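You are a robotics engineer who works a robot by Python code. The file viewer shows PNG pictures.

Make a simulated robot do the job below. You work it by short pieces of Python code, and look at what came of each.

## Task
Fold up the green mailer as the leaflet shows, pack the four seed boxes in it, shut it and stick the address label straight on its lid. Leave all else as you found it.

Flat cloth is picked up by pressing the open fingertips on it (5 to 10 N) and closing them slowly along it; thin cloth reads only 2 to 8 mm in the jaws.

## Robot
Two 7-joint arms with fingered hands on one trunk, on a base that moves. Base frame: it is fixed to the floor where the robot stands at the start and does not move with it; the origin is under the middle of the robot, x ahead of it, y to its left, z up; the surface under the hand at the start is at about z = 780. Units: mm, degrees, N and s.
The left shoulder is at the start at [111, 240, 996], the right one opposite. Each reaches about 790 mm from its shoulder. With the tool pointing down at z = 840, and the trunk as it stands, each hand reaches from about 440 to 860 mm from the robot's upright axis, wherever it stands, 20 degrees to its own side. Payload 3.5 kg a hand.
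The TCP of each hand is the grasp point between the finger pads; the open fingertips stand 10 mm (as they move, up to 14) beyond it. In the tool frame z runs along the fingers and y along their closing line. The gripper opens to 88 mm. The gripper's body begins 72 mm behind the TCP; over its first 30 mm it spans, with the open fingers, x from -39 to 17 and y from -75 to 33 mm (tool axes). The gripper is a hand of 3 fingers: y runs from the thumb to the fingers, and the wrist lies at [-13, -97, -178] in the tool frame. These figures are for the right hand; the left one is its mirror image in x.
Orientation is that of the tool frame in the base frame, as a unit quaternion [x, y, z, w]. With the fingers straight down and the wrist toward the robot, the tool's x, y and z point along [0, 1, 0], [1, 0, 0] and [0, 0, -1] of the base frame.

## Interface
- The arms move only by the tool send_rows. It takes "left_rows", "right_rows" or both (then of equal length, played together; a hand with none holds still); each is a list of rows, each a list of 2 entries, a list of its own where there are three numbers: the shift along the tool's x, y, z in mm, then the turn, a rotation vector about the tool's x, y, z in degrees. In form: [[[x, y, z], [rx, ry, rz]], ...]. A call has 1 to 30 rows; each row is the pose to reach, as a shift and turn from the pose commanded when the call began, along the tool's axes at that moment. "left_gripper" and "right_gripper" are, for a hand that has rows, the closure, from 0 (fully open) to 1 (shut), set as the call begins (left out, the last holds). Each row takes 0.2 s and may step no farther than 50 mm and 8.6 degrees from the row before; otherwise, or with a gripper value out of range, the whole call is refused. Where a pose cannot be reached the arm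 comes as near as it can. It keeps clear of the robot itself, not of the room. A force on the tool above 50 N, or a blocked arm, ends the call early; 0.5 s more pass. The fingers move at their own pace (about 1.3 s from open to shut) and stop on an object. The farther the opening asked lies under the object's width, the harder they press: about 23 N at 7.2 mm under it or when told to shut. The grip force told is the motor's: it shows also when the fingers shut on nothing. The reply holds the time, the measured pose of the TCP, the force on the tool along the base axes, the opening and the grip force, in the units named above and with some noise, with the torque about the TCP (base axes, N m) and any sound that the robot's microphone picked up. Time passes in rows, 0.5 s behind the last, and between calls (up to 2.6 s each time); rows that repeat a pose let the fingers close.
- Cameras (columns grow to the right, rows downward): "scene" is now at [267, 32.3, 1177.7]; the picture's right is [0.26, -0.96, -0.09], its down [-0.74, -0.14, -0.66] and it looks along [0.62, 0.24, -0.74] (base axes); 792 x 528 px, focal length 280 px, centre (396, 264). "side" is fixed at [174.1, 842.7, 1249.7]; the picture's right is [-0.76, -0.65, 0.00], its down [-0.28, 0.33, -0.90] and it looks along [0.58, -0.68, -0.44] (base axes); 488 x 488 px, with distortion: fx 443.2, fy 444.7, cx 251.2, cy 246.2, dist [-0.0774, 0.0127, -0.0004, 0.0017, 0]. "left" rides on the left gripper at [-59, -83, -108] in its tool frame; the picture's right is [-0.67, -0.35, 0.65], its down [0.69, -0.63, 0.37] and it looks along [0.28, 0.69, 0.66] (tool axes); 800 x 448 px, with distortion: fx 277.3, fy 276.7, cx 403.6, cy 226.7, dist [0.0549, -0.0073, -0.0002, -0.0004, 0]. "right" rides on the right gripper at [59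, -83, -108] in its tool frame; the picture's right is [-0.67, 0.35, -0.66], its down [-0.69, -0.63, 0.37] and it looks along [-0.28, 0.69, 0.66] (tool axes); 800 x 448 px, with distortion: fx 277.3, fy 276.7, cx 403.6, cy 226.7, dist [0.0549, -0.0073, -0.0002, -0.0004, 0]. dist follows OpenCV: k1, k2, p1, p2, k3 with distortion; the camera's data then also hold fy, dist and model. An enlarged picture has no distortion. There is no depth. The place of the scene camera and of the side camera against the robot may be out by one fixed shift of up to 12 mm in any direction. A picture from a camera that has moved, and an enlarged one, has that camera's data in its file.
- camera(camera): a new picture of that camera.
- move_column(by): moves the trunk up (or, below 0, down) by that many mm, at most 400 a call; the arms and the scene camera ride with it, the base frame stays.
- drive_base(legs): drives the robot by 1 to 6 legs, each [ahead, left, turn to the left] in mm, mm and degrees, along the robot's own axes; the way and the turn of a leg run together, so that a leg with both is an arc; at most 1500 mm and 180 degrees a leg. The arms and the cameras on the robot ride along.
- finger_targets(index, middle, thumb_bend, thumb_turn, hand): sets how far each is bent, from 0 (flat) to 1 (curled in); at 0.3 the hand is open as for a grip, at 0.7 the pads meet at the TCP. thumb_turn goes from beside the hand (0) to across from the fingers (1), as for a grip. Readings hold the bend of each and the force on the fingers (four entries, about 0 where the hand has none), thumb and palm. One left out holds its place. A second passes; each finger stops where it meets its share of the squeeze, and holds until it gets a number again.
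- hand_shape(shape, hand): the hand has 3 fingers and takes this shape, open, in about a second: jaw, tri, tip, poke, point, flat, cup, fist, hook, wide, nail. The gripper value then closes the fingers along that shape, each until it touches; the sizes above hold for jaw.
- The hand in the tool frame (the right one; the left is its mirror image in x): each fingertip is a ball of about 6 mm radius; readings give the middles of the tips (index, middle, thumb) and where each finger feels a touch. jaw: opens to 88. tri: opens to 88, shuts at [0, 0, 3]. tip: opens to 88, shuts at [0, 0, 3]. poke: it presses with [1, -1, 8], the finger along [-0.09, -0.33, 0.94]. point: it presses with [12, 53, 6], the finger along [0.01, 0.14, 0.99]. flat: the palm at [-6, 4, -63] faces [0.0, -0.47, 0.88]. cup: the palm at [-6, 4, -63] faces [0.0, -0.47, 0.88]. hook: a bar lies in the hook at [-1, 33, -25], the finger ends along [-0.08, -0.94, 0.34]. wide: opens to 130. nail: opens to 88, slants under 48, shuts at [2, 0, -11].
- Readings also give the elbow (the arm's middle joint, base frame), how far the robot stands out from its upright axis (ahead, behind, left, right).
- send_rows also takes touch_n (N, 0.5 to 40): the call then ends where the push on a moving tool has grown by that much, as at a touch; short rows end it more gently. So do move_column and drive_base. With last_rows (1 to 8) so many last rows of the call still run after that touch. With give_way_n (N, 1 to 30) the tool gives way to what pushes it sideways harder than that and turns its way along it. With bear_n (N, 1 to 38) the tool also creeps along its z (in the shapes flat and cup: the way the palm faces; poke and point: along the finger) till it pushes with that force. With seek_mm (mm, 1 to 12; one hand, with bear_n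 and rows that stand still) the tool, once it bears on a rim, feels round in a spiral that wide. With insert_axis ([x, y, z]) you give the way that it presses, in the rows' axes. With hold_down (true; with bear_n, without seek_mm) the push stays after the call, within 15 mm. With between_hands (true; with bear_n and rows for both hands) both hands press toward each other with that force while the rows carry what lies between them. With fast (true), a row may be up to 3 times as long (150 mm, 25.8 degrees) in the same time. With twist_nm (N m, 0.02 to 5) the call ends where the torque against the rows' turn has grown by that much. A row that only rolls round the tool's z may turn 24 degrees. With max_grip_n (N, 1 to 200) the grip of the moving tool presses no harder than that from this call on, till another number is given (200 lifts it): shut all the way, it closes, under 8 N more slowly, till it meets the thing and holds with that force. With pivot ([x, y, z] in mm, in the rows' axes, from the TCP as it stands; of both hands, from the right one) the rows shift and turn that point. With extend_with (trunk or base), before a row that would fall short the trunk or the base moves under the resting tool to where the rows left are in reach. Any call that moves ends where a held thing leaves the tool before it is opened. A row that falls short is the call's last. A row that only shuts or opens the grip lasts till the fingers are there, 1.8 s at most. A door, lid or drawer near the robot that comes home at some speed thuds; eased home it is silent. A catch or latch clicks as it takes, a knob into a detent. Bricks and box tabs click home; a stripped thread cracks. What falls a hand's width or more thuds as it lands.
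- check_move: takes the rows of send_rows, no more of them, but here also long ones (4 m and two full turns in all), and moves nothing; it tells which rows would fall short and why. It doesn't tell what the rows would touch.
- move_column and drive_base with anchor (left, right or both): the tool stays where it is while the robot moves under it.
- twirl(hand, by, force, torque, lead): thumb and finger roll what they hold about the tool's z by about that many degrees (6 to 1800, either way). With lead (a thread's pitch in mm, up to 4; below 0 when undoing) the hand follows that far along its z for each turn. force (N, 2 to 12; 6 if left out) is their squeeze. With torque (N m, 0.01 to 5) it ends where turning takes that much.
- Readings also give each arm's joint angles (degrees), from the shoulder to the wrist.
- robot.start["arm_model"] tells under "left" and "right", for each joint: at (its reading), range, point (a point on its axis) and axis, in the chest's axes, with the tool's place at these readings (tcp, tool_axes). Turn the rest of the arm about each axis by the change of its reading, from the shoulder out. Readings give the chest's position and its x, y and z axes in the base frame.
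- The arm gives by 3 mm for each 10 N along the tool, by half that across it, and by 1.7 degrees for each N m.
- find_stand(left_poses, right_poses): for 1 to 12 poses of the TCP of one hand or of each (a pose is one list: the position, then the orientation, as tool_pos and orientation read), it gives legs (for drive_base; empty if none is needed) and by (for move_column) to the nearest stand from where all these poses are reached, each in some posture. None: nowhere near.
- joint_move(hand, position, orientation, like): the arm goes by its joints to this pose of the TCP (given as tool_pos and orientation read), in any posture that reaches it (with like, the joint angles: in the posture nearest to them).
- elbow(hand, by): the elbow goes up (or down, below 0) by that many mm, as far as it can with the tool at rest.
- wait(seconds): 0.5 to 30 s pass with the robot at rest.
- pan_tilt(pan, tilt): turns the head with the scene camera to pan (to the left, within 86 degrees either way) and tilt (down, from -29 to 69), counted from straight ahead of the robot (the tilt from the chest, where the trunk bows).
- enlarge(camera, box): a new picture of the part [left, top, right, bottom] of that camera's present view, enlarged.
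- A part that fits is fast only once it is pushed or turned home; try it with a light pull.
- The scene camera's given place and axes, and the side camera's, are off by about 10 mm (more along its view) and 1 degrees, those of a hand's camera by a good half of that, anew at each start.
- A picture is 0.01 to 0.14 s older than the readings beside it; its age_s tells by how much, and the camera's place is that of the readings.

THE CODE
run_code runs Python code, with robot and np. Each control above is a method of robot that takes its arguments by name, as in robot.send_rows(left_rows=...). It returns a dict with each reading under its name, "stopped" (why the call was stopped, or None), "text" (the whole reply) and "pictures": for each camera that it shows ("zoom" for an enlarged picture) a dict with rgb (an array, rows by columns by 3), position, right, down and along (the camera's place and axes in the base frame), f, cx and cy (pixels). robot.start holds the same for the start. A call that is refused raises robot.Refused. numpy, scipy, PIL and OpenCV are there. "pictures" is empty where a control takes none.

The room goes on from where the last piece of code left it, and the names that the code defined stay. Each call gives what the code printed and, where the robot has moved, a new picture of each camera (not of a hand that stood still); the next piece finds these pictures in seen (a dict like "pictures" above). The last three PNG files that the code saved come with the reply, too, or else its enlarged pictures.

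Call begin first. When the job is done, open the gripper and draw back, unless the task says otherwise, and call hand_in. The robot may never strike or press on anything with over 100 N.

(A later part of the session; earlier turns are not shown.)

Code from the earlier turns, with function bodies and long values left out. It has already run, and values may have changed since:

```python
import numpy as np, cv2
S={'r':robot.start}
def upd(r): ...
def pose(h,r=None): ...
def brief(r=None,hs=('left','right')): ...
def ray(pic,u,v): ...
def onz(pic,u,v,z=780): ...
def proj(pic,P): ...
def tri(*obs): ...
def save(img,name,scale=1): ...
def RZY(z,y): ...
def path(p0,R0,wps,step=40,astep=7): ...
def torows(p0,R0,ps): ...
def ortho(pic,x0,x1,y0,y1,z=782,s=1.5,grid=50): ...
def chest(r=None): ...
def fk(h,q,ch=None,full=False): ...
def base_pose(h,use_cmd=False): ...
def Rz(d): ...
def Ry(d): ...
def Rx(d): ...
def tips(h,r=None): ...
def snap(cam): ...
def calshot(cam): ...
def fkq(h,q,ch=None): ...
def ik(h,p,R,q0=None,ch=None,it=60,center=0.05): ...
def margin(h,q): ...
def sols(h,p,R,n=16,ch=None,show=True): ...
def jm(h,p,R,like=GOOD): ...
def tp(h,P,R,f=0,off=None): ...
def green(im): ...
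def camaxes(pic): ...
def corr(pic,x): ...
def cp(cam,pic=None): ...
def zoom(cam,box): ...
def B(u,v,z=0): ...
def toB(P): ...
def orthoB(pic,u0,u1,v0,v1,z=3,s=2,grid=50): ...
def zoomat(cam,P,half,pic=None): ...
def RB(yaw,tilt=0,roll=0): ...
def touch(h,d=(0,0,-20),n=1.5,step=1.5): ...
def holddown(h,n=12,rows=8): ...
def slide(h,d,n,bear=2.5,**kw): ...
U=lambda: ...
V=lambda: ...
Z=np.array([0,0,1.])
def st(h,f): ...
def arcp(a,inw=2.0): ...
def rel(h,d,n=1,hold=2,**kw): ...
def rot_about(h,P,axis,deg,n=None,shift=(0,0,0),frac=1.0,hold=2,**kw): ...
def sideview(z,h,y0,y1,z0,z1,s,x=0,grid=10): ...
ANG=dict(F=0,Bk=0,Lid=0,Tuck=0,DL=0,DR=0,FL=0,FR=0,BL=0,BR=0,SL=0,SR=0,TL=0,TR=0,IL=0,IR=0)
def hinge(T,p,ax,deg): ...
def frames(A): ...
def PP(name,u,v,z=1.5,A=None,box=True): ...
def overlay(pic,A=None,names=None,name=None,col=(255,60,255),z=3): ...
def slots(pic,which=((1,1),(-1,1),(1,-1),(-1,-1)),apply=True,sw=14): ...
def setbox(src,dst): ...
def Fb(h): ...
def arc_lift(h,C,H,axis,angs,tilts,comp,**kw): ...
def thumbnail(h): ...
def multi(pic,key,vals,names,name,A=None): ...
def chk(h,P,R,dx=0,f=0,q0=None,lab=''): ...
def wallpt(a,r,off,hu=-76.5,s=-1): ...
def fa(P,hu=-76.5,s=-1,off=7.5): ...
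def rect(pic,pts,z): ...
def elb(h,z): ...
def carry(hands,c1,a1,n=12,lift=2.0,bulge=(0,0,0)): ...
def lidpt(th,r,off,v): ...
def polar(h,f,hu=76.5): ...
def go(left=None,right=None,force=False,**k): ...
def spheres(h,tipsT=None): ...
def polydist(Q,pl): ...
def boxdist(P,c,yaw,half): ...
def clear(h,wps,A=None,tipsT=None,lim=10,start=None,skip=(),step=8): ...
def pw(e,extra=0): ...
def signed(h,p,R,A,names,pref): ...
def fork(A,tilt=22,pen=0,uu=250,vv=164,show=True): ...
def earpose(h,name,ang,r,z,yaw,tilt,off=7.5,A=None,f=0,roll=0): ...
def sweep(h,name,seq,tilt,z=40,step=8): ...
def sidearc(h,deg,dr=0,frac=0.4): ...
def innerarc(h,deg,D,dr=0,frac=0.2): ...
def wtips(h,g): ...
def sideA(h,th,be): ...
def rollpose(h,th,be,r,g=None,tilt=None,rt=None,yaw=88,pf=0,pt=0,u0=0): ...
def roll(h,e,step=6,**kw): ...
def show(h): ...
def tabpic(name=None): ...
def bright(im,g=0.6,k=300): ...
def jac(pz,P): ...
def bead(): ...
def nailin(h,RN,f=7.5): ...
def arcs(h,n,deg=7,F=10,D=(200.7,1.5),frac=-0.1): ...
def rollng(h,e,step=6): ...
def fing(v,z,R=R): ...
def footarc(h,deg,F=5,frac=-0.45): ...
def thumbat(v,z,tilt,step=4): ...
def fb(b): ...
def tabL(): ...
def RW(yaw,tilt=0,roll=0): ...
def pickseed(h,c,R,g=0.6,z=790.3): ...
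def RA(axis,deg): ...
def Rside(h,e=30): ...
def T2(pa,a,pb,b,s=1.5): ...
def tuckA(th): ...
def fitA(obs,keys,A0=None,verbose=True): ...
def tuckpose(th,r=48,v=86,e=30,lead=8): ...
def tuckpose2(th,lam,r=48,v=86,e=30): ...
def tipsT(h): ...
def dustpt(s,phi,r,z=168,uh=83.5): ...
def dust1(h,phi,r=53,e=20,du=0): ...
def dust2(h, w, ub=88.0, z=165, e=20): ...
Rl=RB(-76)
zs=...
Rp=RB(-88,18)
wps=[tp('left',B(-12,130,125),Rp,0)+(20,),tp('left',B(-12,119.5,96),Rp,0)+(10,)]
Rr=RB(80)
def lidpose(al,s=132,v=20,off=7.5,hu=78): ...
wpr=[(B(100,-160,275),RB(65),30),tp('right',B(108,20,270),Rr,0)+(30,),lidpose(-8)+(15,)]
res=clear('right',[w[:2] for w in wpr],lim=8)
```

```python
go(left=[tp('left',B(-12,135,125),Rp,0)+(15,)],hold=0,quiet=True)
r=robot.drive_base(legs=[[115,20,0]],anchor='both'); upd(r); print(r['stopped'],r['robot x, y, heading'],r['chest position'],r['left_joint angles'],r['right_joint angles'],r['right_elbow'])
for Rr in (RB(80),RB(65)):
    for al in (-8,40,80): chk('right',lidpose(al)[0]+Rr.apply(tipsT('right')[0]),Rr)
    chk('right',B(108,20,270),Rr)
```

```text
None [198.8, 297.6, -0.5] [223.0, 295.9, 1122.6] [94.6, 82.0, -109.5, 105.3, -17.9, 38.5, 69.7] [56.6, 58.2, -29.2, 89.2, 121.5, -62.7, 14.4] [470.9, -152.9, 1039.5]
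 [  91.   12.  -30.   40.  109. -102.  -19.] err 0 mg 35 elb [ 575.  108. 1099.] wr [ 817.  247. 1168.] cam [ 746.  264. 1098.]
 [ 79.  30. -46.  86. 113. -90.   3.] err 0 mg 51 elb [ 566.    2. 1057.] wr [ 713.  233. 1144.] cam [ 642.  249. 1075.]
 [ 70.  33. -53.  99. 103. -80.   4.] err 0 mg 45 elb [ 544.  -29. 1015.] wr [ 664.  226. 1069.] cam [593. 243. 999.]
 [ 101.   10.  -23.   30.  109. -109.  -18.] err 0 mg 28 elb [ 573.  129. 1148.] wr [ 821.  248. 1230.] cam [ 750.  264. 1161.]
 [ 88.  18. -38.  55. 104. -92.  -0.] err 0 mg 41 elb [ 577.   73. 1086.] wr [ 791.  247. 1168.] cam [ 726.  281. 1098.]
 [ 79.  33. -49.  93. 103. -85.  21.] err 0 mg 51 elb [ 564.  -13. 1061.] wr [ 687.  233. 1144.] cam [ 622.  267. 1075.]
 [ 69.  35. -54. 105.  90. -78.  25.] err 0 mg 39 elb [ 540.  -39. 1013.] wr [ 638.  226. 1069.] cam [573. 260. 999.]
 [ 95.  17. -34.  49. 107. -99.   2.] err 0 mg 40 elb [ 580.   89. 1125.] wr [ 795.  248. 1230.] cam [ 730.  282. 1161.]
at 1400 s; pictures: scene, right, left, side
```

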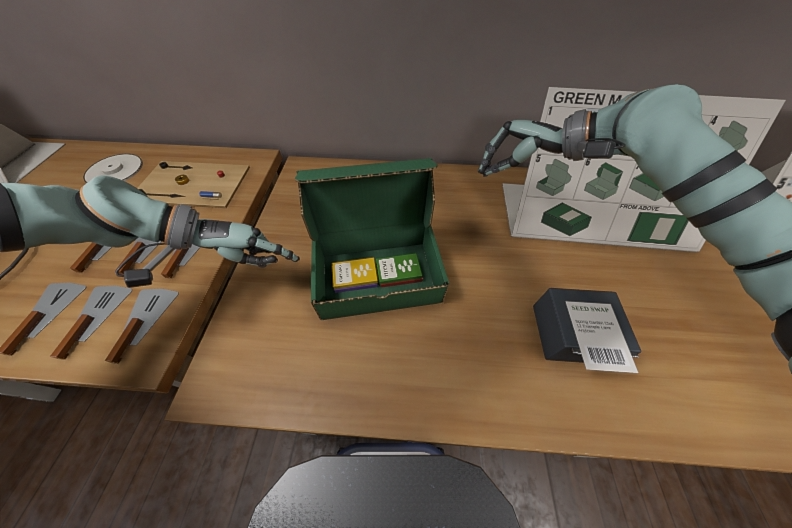

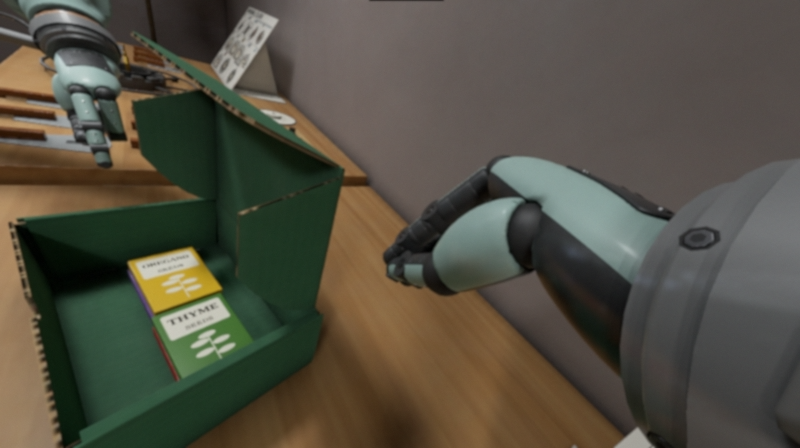

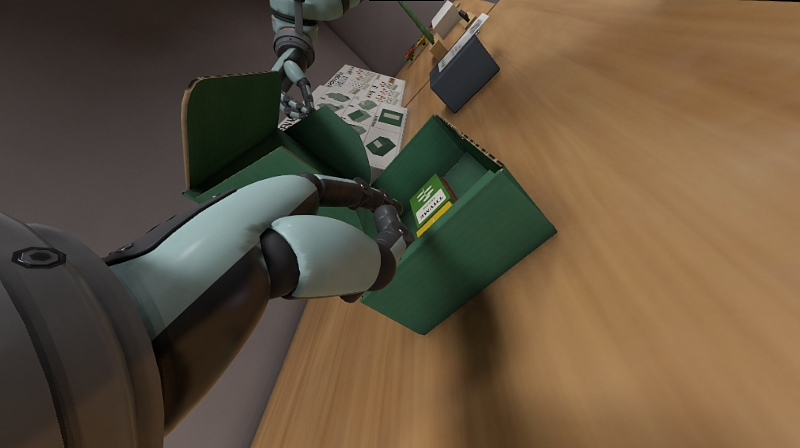

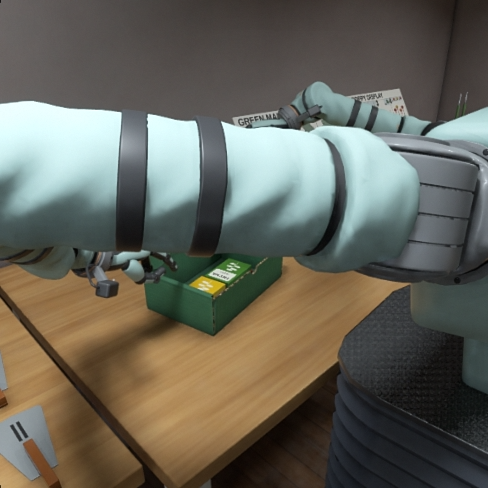

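```python
Rr=RB(82)
wpr=[(B(100,-160,275),RB(65),30),tp('right',B(110,5,265),Rr,0)+(30,),lidpose(-9,135,5)+(15,)]
res=clear('right',[w[:2] for w in wpr],lim=6)
if not res:
    go(right=wpr,hold=2); show('right')
    go(left=[tp('left',B(-12,119.5,97),Rp,0)+(10,)],hold=2,quiet=True)
    go(left=[tp('left',B(-12,119.5,96),Rp,0)+(10,)],hold=2,quiet=True); show('left')
    touch('left',(0,0,-14),2.5); show('left')
    save(bright(zoom('scene',[280,220,370,280])['rgb']),'a.png')
```

```text
clear right ok
t 1405.2 stopped: None
  right p [812.7, 329.8, 993.8] z [-0.0, -0.0, -1.0] y [0.0, 1.0, -0.0] F [0.2, 0.3, -0.3] gap 0.0 g 12.2 ff [0.0, 0.0, 0.1, 0.0, 0.0, 0.0]
idx [106.5   4.4 211.2] thumb [112.2   0.4 212.2] F [ 0.2  0.3 -0.3] ff [0.0, 0.0, 0.1, 0.0, 0.0, 0.0] gap 0.0 g 12.2 []
idx [-11.8 118.9  94.5] thumb [-16.6 150.  107.4] F [-0.1 -0.3 -0.6] ff [0.0, 0.1, 0.0, 0.0, 0.0, 0.1] gap 0.0 g 0.0 []
t 1409.7 stopped: stopped in row 10 (left hand): the force on the tool changed by as much as was asked; the commanded pose now lies on the row's line, as far along as the tool got
  left p [676.4, 480.6, 848.4] z [0.05, -0.3, -0.95] y [0.16, -0.94, 0.31] F [1.3, -0.1, 2.0] gap 0.0 g 0.0 ff [2.5, 0.0, 0.0, 0.0, 0.0, 0.0]
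    left off target [-0.3  0.3  5.3] 0.3 deg; joints [88.8, 76.4, -107.2, 102.7, -15.1, 33.9, 67.3]
idx [-12.  119.3  86. ] thumb [-16.8 150.5  98.8] F [ 1.3 -0.3  2. ] ff [2.5, 0.0, 0.0, 0.0, 0.0, 0.0] gap 0.0 g 0.0 []
at 1410 s; pictures: scene, right, left, side, a.png
```

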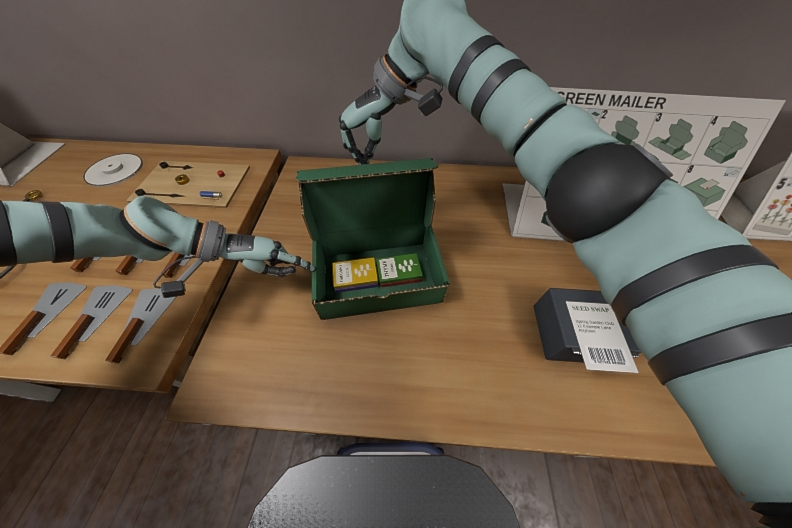

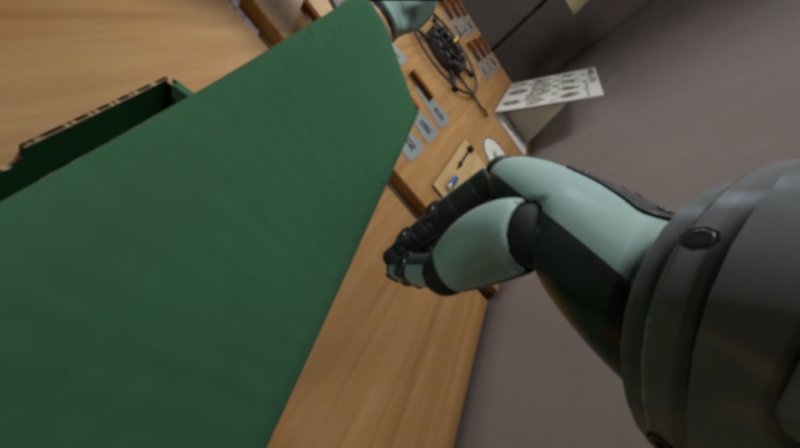

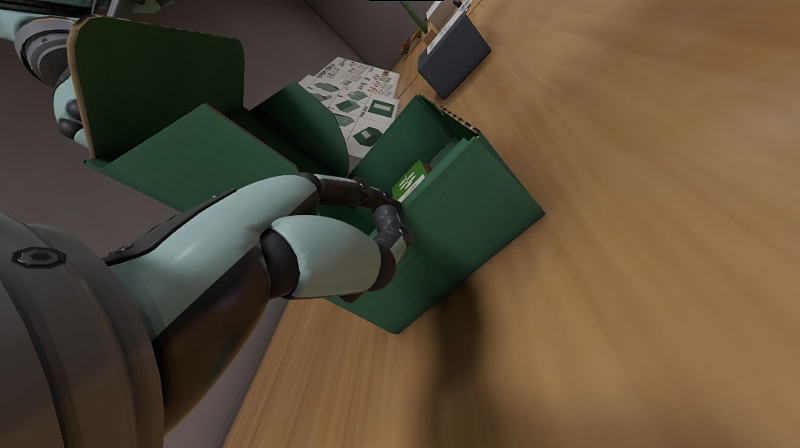

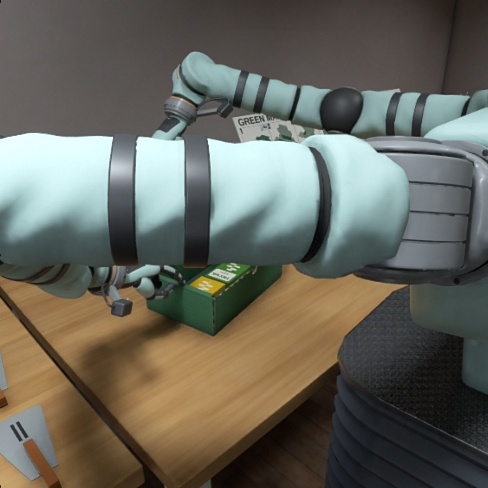

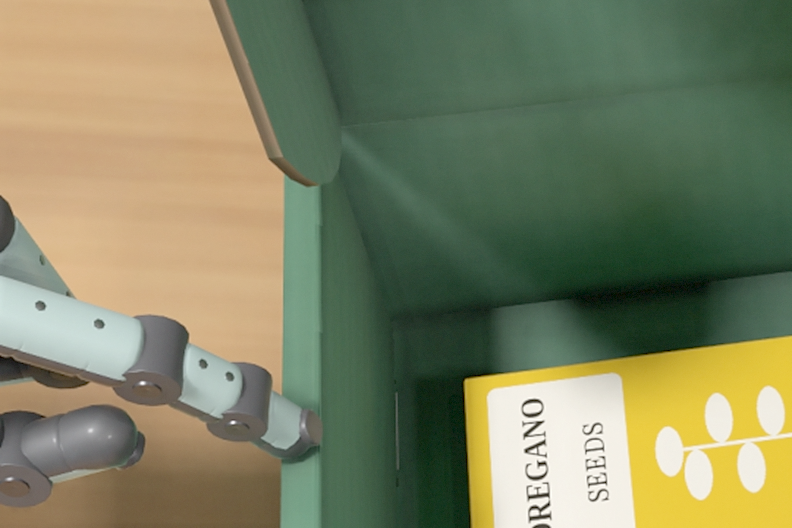

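```python
for k in range(4):
    rel('left',(0,0,-1.2),n=1,hold=3,quiet=True); f=S['r']['left_wrist_force']; print(f)
    if f[2]>8: break
for als in ((-2,5,12,18),(25,32,38,45)):
    go(right=[lidpose(a,135,5) for a in als],hold=2,step=8,quiet=True)
    show('right'); print('left',S['r']['left_wrist_force'])
    if np.linalg.norm(S['r']['right_wrist_force'])>7: break
zs=zoom('scene',[270,170,480,330]); overlay(zs,A=dict(ANG,Bk=89,Lid=als[-1]+1),name='a.png'); save(bright(zs['rgb']),'b.png',1.5)
```

```text
[0.3, 0.3, 3.7]
[-0.4, -0.1, 5.5]
[0.5, -0.1, 7.2]
[2.1, -0.2, 8.3]
idx [ 43.8   5.4 209.1] thumb [ 49.5   1.5 210.1] F [ 2.1 -1.6  0.3] ff [0.0, 0.0, 0.0, 0.1, 0.1, 0.0] gap 0.0 g 11.9 []
left [0.7, 1.5, 9.4]
idx [-11.5   4.1 178.1] thumb [ -4.9  -0.2 180.8] F [-0.1 -0.4  2. ] ff [0.0, 0.0, 0.1, 0.0, 0.0, 0.1] gap 0.0 g 12.0 []
left [1.1, -0.2, 10.3]
at 1419 s; pictures: scene, right, side, a.png, b.png
```

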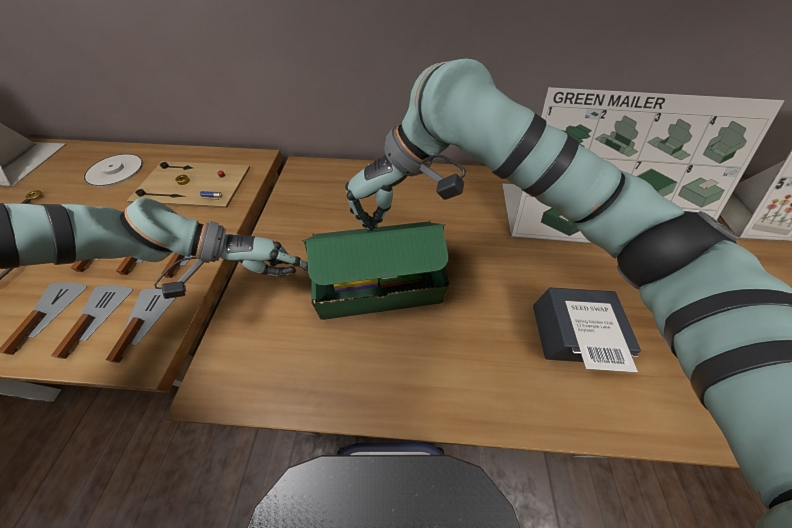

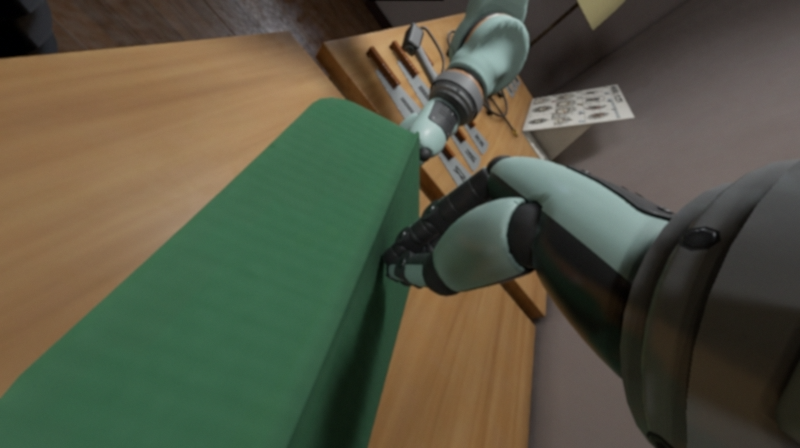

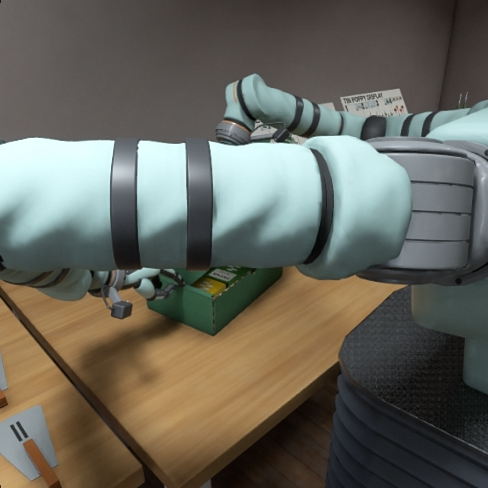

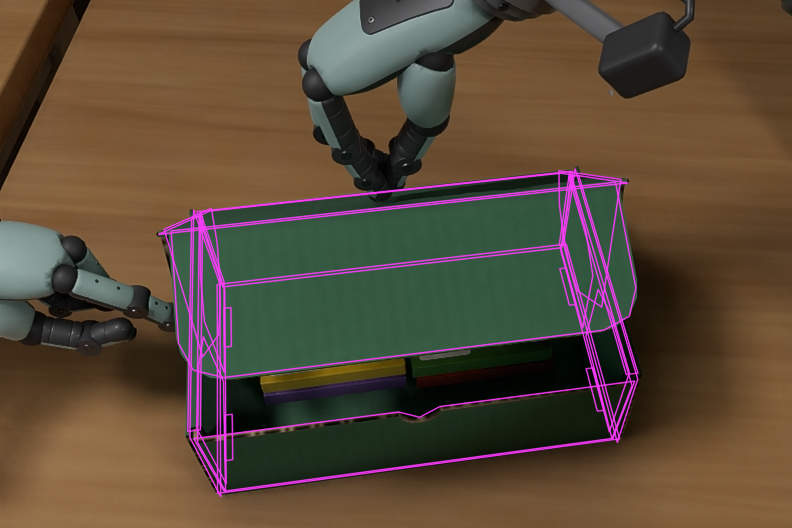

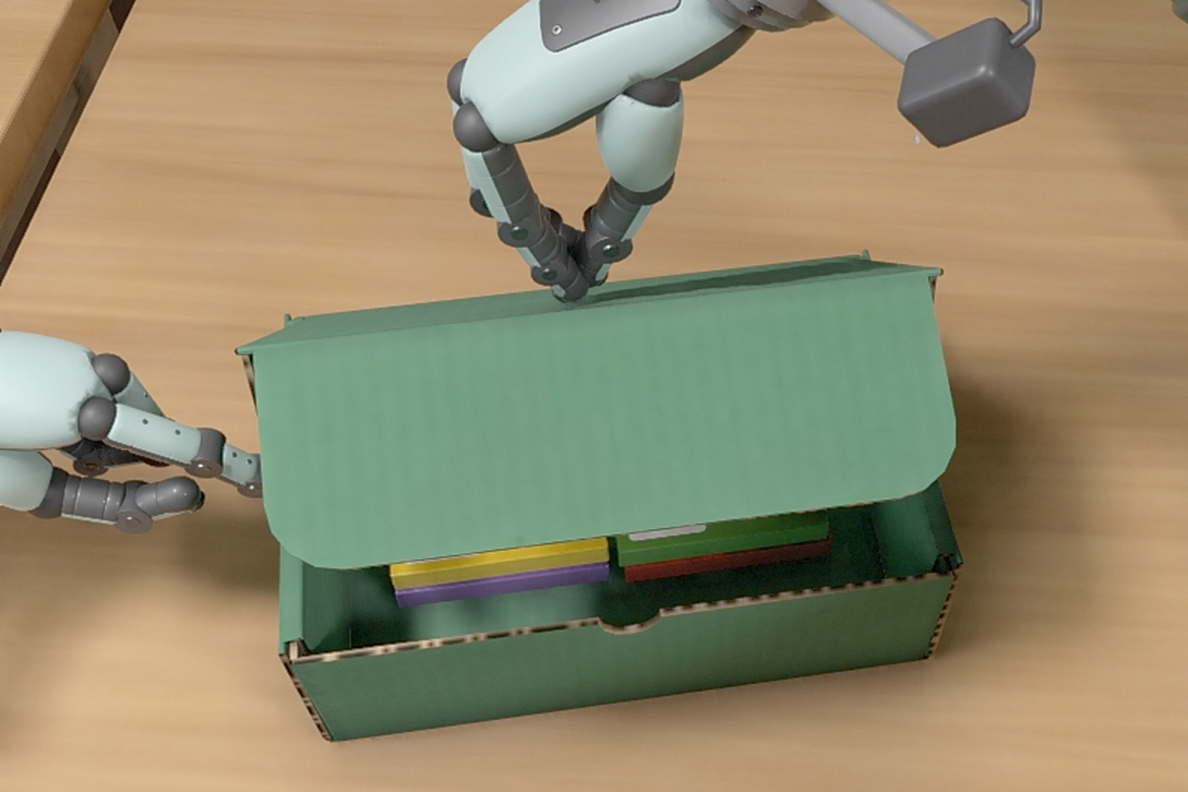

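```python
for als in ((52,58,64),(70,75,79)):
    go(right=[lidpose(a,135,5) for a in als],hold=3,step=8,quiet=True)
    show('right'); print('left',S['r']['left_wrist_force'])
    if np.linalg.norm(S['r']['right_wrist_force'])>6: break
zs=zoom('scene',[270,170,480,330]); overlay(zs,A=dict(ANG,Bk=89,Lid=als[-1]+1),name='a.png'); save(bright(zs['rgb']),'b.png',1.5)
save(bright(snap('left')['rgb']),'c.png',1.5)
```

```text
idx [-40.2   5.5 143.2] thumb [-33.6   1.1 145.9] F [1.  0.4 1.5] ff [0.0, 0.1, 0.0, 0.1, 0.0, 0.1] gap 0.0 g 11.8 []
left [2.1, 0.0, 10.2]
idx [-53.6   5.8 109.7] thumb [-47.1   1.5 112.4] F [1.1 0.8 0.8] ff [0.0, 0.0, 0.1, 0.0, 0.1, 0.1] gap 0.0 g 11.7 []
left [0.1, -1.7, 9.0]
at 1424 s; pictures: scene, right, left, side, a.png, b.png, c.png
```

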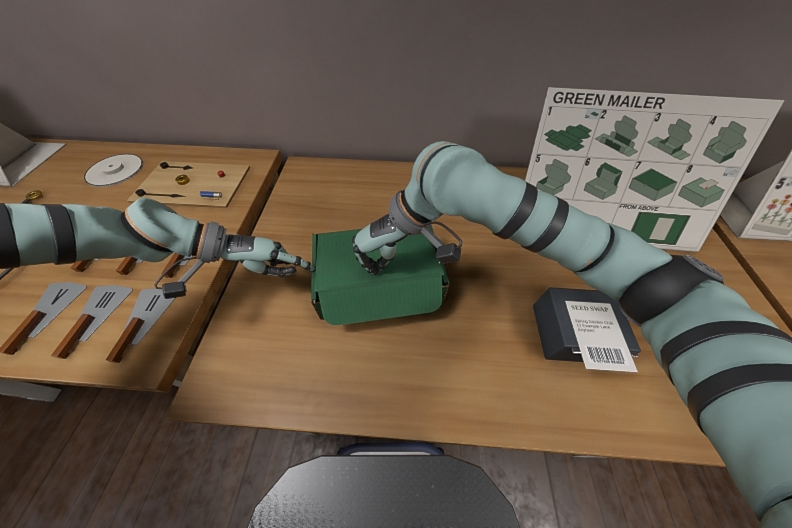

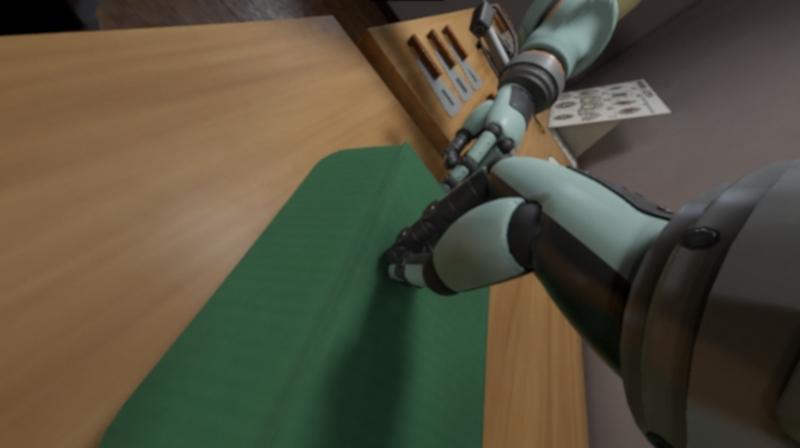

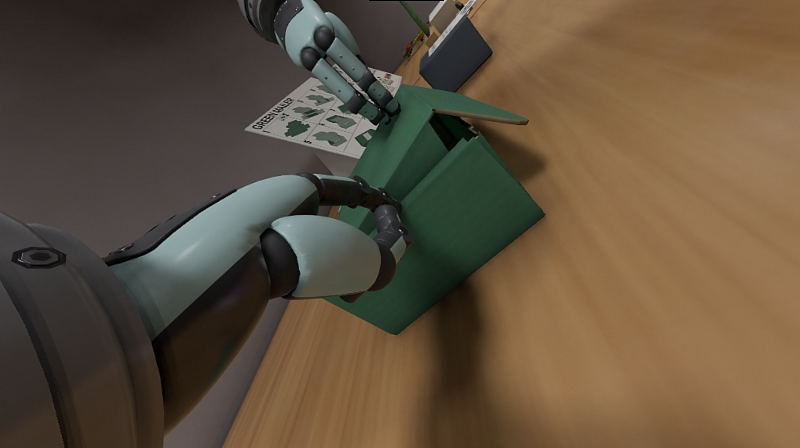

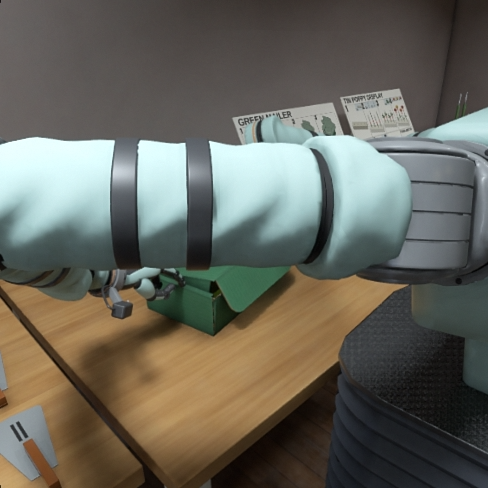

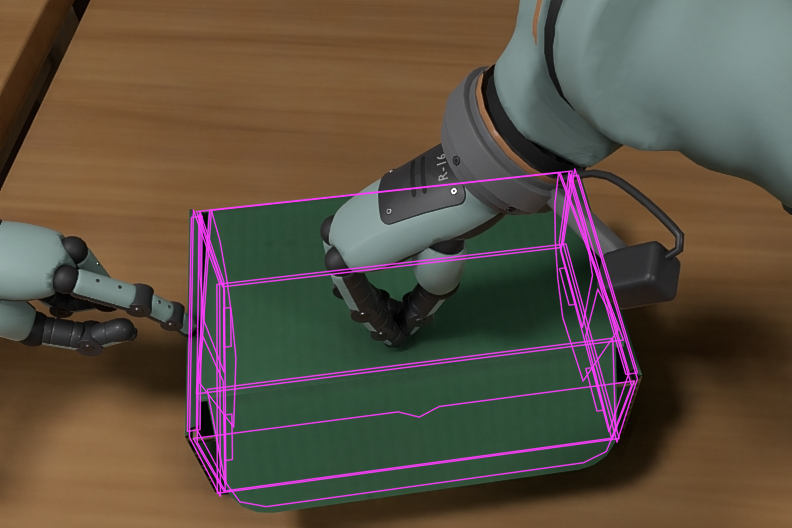

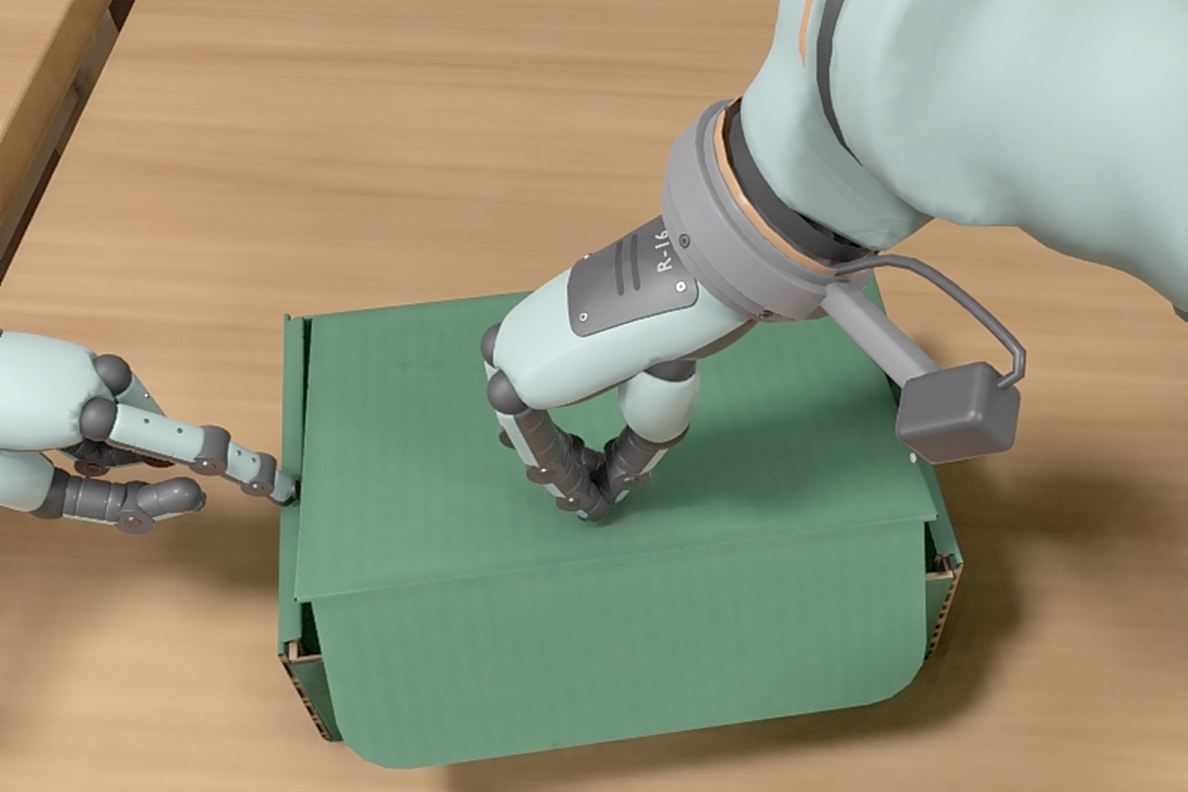

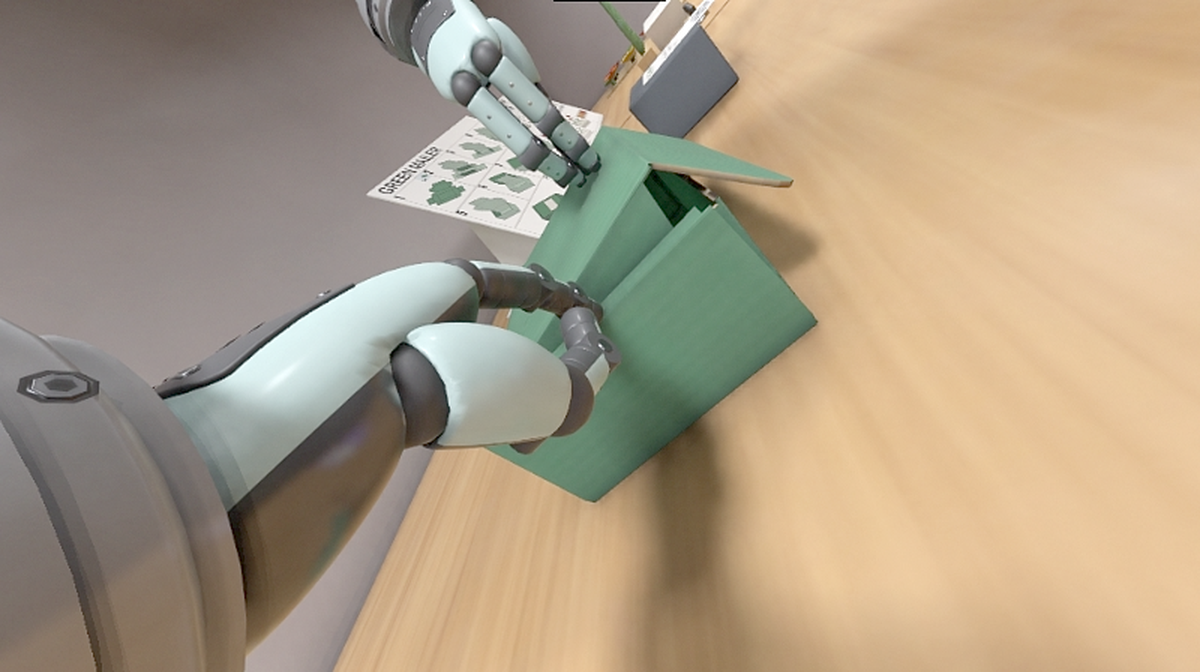

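```python
go(right=[lidpose(a,135,5) for a in (72,64,56,48,42)]+[lidpose(40,135,5,off=30)],hold=2,step=8,quiet=True)
go(right=[(B(-110,-110,215),RB(75),25)],hold=2,quiet=True)
pl=cp('left',snap('left')); pr=cp('right',snap('right'))
zs=zoom('scene',[270,170,480,330]); overlay(zs,A=dict(ANG,Bk=89,Lid=50),name='a.png')
overlay(pl,A=dict(ANG,Bk=89,Lid=50),names=['Lid','Tuck','DL','F'],name='b.png')
overlay(pr,A=dict(ANG,Bk=89,Lid=50),names=['Lid','Tuck','DR','F'],name='c.png')
```

```text
at 1431 s; pictures: scene, right, left, side, a.png, b.png, c.png
```

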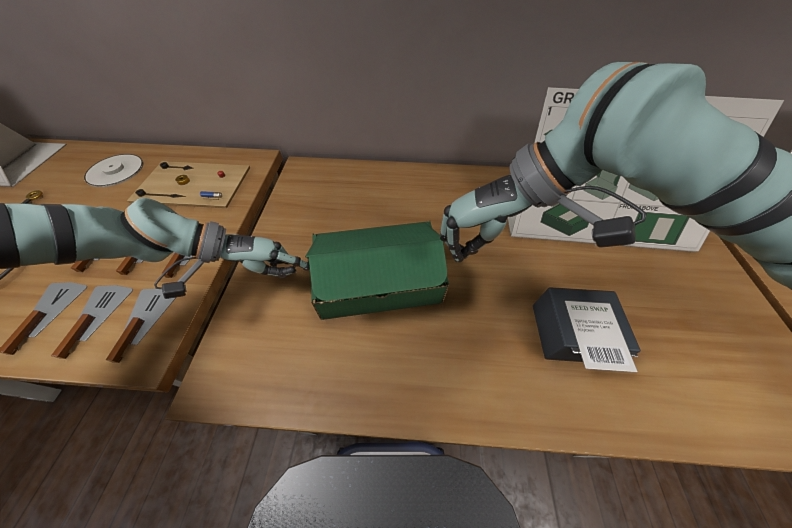

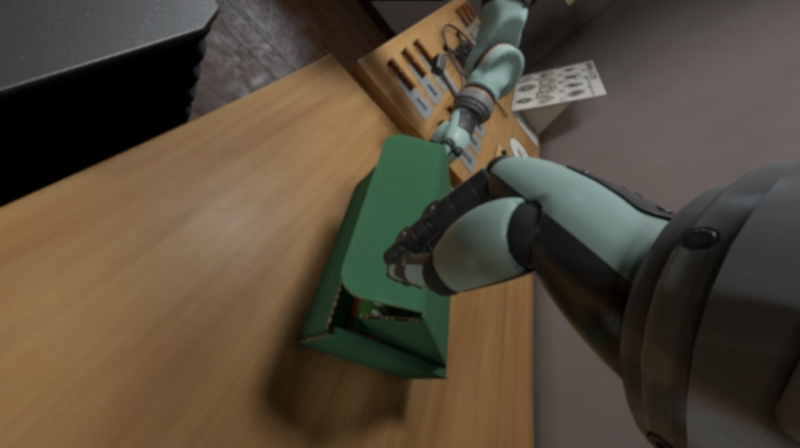

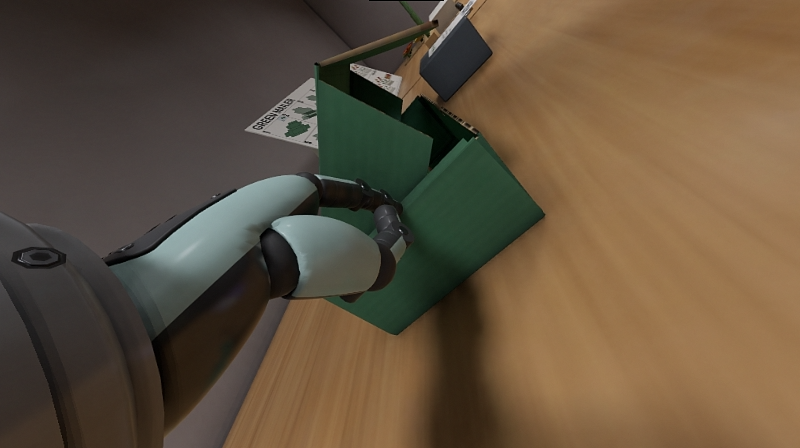

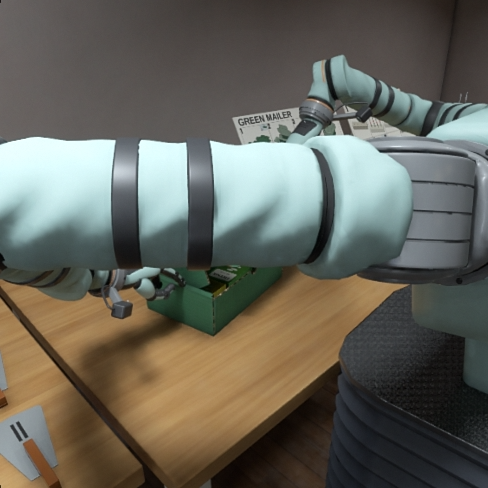

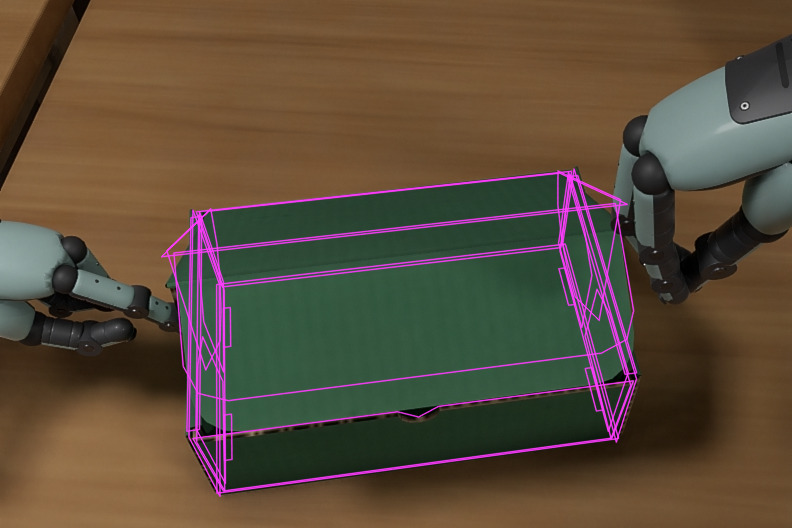

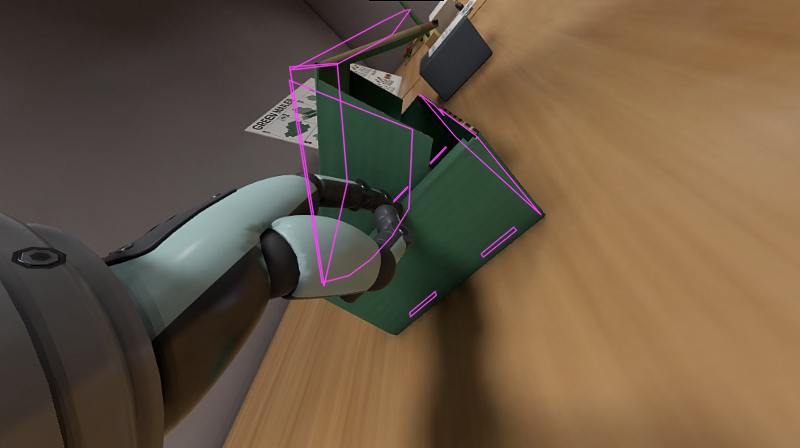

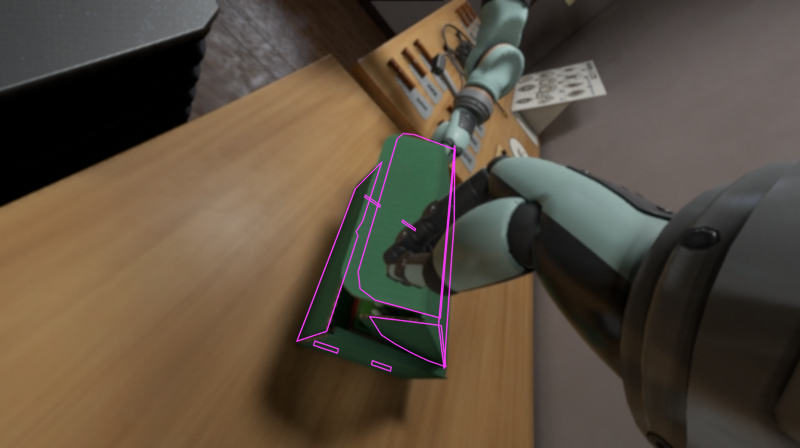

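```python
obs=[(zs,('Lid',302,110,0),(167,286)),(pl,('Lid',302,110,0),(317,64)),(pl,('DL',272,177,0),(433,138)),(pl,('Tuck',373,90,1.5),(436,23)),(zs,('Tuck',373,86,0),(232,434)),(pr,('DR',272,-177,0),(358,318))]
A1=fitA(obs,['Lid','Tuck'],dict(ANG,Bk=89,Lid=56)); ANG.update(A1)
HU,HZ=77.5,78.
def link(al,th,r,off=7.5):
    a=np.radians(al); b=np.radians(al+th)
    return np.array([HU-149*np.sin(a)-r*np.sin(b)+off*np.cos(b), HZ+149*np.cos(a)+r*np.cos(b)+off*np.sin(b)])
def solve_th(al,P):
    C=link(al,0,0,0); d=P-C; L=np.hypot(*d); psi=np.degrees(np.arctan2(-d[0],d[1]))%360+np.degrees(np.arcsin(7.5/L))
    return psi-al,np.sqrt(L*L-7.5**2),psi
def simulate(path,mu,al0,th0,kl=0.008,kt=0.010,Ml=0.2,Mt=0.38):
    al=al0; out=[]; a0,t0=al0,th0; prev=None
    for P in path:
        als=np.arange(al-8,al+8,0.02); th,r,psi=np.array([solve_th(a,P) for a in als]).T
        def E(x,k,M): x=np.abs(x); xe=M/k; return np.where(x<xe,0.5*k*x*x,M*(x-xe/2))*np.pi/180*1000
        e=E(als-a0,kl,Ml)+E(np.maximum(th-t0,0),kt,Mt)
        if prev is not None: e=e+mu*prev[2]*np.abs(r-prev[0]+6*np.radians(psi-prev[1]))
        i=np.argmin(e); al=als[i]; a0=max(a0,al-Ml/kl); t0=max(t0,th[i]-Mt/kt)
        Fn=max(th[i]-t0,0)*kt/r[i]*1000; prev=(r[i],psi[i],Fn)
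        out.append((al,th[i],r[i],Fn,*link(al,th[i],71,1.5)))
    return np.array(out)
def dens(wp,ds=0.7):
    o=[wp[0]]
    for a,b in zip(wp[:-1],wp[1:]):
        n=int(np.ceil(np.linalg.norm(b-a)/ds)); o+=[a+(b-a)*k/n for k in range(1,n+1)]
    return o
al0=ANG['Bk']+ANG['Lid']-90; th0=ANG['Tuck']
for r0,r1 in ((58,58),(62,48),(50,42)):
    wp=[link(al0,th0,r0),link(al0+2,78,r0*.7+r1*.3),link(al0+1,90,r0*.3+r1*.7),link(al0,104,r1),link(63,104,r1),link(68,101,r1)]
    print('r',r0,r1,np.array(wp).round(0).tolist())
    for mu in (0.25,0.35,0.5):
        o=simulate(dens(wp),mu,al0,th0)
        # lowest tip height while the tip is still outside the wall's inner face
        outside=o[o[:,4]<-77]
        print('  mu',mu,'min tip z outside',outside[:,5].min().round(),'max al',outside[:,0].max().round(),'end',o[-1].round(1),'max th',o[:,1].max().round())
```

```text
{'Lid': np.float64(55.9), 'Tuck': np.float64(63.8)} res [-0.5 -3.4 -2.   5.8 -1.2  5.5  5.2 -1.5  3.  -2.1  0.3  3.2]
r 58 58 [[-99.0, 142.0], [-94.0, 124.0], [-85.0, 118.0], [-72.0, 112.0], [-76.0, 91.0], [-79.0, 78.0]]
code239:9: RuntimeWarning: invalid value encountered in arcsin
  C=link(al,0,0,0); d=P-C; L=np.hypot(*d); psi=np.degrees(np.arctan2(-d[0],d[1]))%360+np.degrees(np.arcsin(7.5/L))
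code239:10: RuntimeWarning: invalid value encountered in sqrt
  return psi-al,np.sqrt(L*L-7.5**2),psi
  mu 0.25 min tip z outside 34.0 max al 80.0 end [ 79.9  94.9  26.6  11.6 -77.1  33.6] max th nan
  mu 0.35 min tip z outside 36.0 max al 79.0 end [ 79.2  95.3  28.6  10.9 -77.2  35.5] max th 102.0
  mu 0.5 min tip z outside 49.0 max al 74.0 end [ 73.8  98.   42.7   7.8 -77.2  49.5] max th 103.0
r 62 48 [[-102.0, 140.0], [-94.0, 124.0], [-81.0, 123.0], [-69.0, 122.0], [-73.0, 101.0], [-77.0, 88.0]]
  mu 0.25 min tip z outside 67.0 max al 74.0 end [ 75.6  98.4  27.7  11.6 -75.7  44.5] max th nan
  mu 0.35 min tip z outside 75.0 max al 66.0 end [ 76.1  98.3  26.5  12.  -75.5  43.3] max th nan
  mu 0.5 min tip z outside 93.0 max al 61.0 end [ 70.7  99.9  40.8   8.3 -76.1  57.4] max th 104.0
r 50 42 [[-92.0, 146.0], [-86.0, 131.0], [-77.0, 129.0], [-67.0, 127.0], [-72.0, 106.0], [-76.0, 94.0]]
  mu 0.25 min tip z outside 74.0 max al 72.0 end [ 73.3  99.8  27.9  11.7 -75.3  50.5] max th nan
  mu 0.35 min tip z outside 74.0 max al 72.0 end [ 73.3  99.8  27.9  11.7 -75.3  50.5] max th nan
  mu 0.5 min tip z outside 92.0 max al 61.0 end [ 71.5 100.1  32.8  10.2 -75.7  55.3] max th 104.0
at 1431 s; pictures: none, as the robot has not moved
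```

```python
def simulate(path,mu,al0,th0,kl=0.008,kt=0.010,Ml=0.2,Mt=0.38):
    al=al0; out=[]; a0,t0=al0,th0; s_prev=None
    def st_(a,P):
        th,r,psi=solve_th(a,P); mt=min(max(th-t0,0)*kt,Mt); Fn=mt/r*1000
        ml=np.clip((a-a0)*kl,-Ml,Ml); t=np.radians(th)
        # tangential force toward the crease that is needed for balance
        Ft=(Fn*(r+149*np.cos(t))-ml*1000)/(149*np.sin(t))
        return th,r,psi,Fn,Ft
    for P in path:
        if s_prev is not None:   # stick: keep contact coordinate
            for _ in range(4):
                f=lambda a:(lambda q:q[1]+6*np.radians(q[2]))(solve_th(a,P))-s_prev
                al-=f(al)/((f(al+0.05)-f(al))/0.05)
        for _ in range(4000):
            th,r,psi,Fn,Ft=st_(al,P)
            if not np.isfinite(r) or r<8: return np.array(out)
            if abs(Ft)<=mu*Fn+0.01: break
            al+=0.02*np.sign(Ft)
        a0=max(a0,al-Ml/kl); t0=max(t0,th-Mt/kt); s_prev=r+6*np.radians(psi)
        out.append((al,th,r,Fn,*link(al,th,71,1.5)))
    return np.array(out)
P=lambda *a:[np.array(x,float) for x in a]
paths={'A':P(link(al0,th0,62),(-92,126),(-80,124),(-68,124),(-66,124),(-71,104),(-75,92)),
       'B':P(link(al0,th0,62),(-90,130),(-78,130),(-65,130),(-64,130),(-70,106),(-74,94)),
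       'C':P(link(al0,th0,55),(-86,134),(-74,136),(-62,136),(-61,136),(-69,108),(-73,96))}
for n,wp in paths.items():
    for mu in (0.25,0.3,0.4,0.55):
        o=simulate(dens(wp),mu,al0,th0); k=len(dens(wp[:5]))-1
        outside=o[o[:,4]<-77.5]
        print(n,'mu',mu,'minz',outside[:,5].min().round(),'at top',o[min(k,len(o)-1)].round(0),'end',o[-1].round(0),'max th',o[:,1].max().round())
```

```text
A mu 0.25 minz 74.0 at top [  71.   68.    9.    4. -111.   74.] end [  71.   68.    9.    4. -111.   74.] max th 70.0
A mu 0.3 minz 75.0 at top [ 64. 110.  20.  19. -65.  73.] end [ 77. 104.  19.  16. -69.  41.] max th 111.0
A mu 0.4 minz 90.0 at top [ 58. 106.  36.  11. -70.  88.] end [ 71. 102.  35.  10. -73.  55.] max th 107.0
A mu 0.55 minz 101.0 at top [ 54. 106.  48.   8. -68. 100.] end [ 67. 103.  47.   7. -73.  67.] max th 107.0
B mu 0.25 minz 81.0 at top [  69.   67.    9.    3. -112.   81.] end [  69.   67.    9.    3. -112.   81.] max th 68.0
B mu 0.3 minz 72.0 at top [ 63. 112.  17.  22. -63.  76.] end [ 76. 105.  20.  15. -67.  43.] max th 112.0
B mu 0.4 minz 91.0 at top [ 58. 107.  31.  12. -69.  90.] end [ 72. 104.  30.  11. -71.  52.] max th 108.0
B mu 0.55 minz 105.0 at top [ 52. 106.  45.   8. -68. 104.] end [ 67. 104.  44.   8. -72.  66.] max th 107.0
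C mu 0.25 minz 90.0 at top [  67.   66.    9.    3. -112.   90.] end [  67.   66.    9.    3. -112.   90.] max th 67.0
C mu 0.3 minz 88.0 at top [  67.   67.    8.    4. -112.   88.] end [  67.   67.    8.    4. -112.   88.] max th 68.0
C mu 0.4 minz 93.0 at top [ 57. 109.  26.  15. -66.  91.] end [ 73. 106.  25.  13. -67.  50.] max th 112.0
C mu 0.55 minz 108.0 at top [ 51. 107.  41.   9. -67. 106.] end [ 68. 105.  39.   9. -71.  64.] max th 108.0
at 1431 s; pictures: none, as the robot has not moved
```

```python
p,R=pose('left')
go(left=[(p+[0,0,8],R,2),(p+25*Z+25*V(),R,10),(p+45*Z+70*V()+30*U(),R,20)],hold=0,quiet=True)
r=robot.hand_shape(shape='jaw',hand='left'); upd(r)
go(left=[pose('left')],hold=7,left_gripper=1.0,max_grip_n=14,quiet=True); print(tipsT('left'))
Rb=RB(-90,35)
wps=[tp('left',B(115,170,125),Rb,0)+(25,),tp('left',B(112,35,100),Rb,0)+(25,),tp('left',B(97,30,68),Rb,0)+(10,)]
res=clear('left',[w[:2] for w in wps],lim=12)
print(clear('left',[tp('left',B(86.5,30,68),Rb,0)],start=wps[-1][:2],lim=15))
chk('left',B(112,35,100),Rb,q0=S['r']['left_joint angles']); chk('left',B(86.5,30,68),Rb,q0=S['r']['left_joint angles'])
Rr=RA(-V(),10)*RB(82); print(Rr.apply([0,0,1])@U())
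for uz in ((-102,145),(-68,122),(-75,92)): chk('right',B(uz[0],0,uz[1]),Rr,f=1)
print(clear('right',[tp('right',B(-68,0,122),Rr,1)],start=tp('right',B(-69,0,122),Rr,1),A=dict(ANG,Lid=58,Tuck=104),lim=10))
```

```text
[[-1.4  3.   3. ]
 [ 8.7  1.2  2.1]
 [ 1.9 -3.   2.2]]
  clear left {'Bk': (7.2, 'th1', '37/37'), 'Lid': (7.2, 'th1', '37/37')}
  clear left {'Bk': (-2.4, 'th2', '2/2'), 'Lid': (-2.4, 'th2', '2/2')}
{'Bk': (-2.4, 'th2', '2/2'), 'Lid': (-2.4, 'th2', '2/2')}
 [ 79.  47. -83.  60. -20.  57.  63.] err 0 mg 58 elb [ 551.  660. 1070.] wr [796. 549. 970.] cam [732. 488. 921.]
 [ 75.  48. -83.  66. -18.  51.  60.] err 0 mg 64 elb [ 543.  668. 1055.] wr [772. 540. 938.] cam [708. 480. 889.]
0.1736481776669303
 [ 70.  44. -54. 123.  93. -77.  17.] err 0 mg 21 elb [ 532.  -79. 1036.] wr [ 573.  198. 1100.] cam [ 515.  214. 1020.]
 [ 68.  41. -55. 115.  92. -75.   8.] err 0 mg 29 elb [ 532.  -69. 1022.] wr [ 607.  203. 1077.] cam [548. 219. 997.]
 [ 64.  40. -56. 115.  87. -72.   7.] err 0 mg 29 elb [ 522.  -71. 1003.] wr [ 600.  202. 1047.] cam [542. 218. 967.]
  clear right {'Tuck': (0.1, 'mid3', '1/1')}
{'Tuck': (0.1, 'mid3', '1/1')}
at 1440 s; pictures: scene, left, side
```

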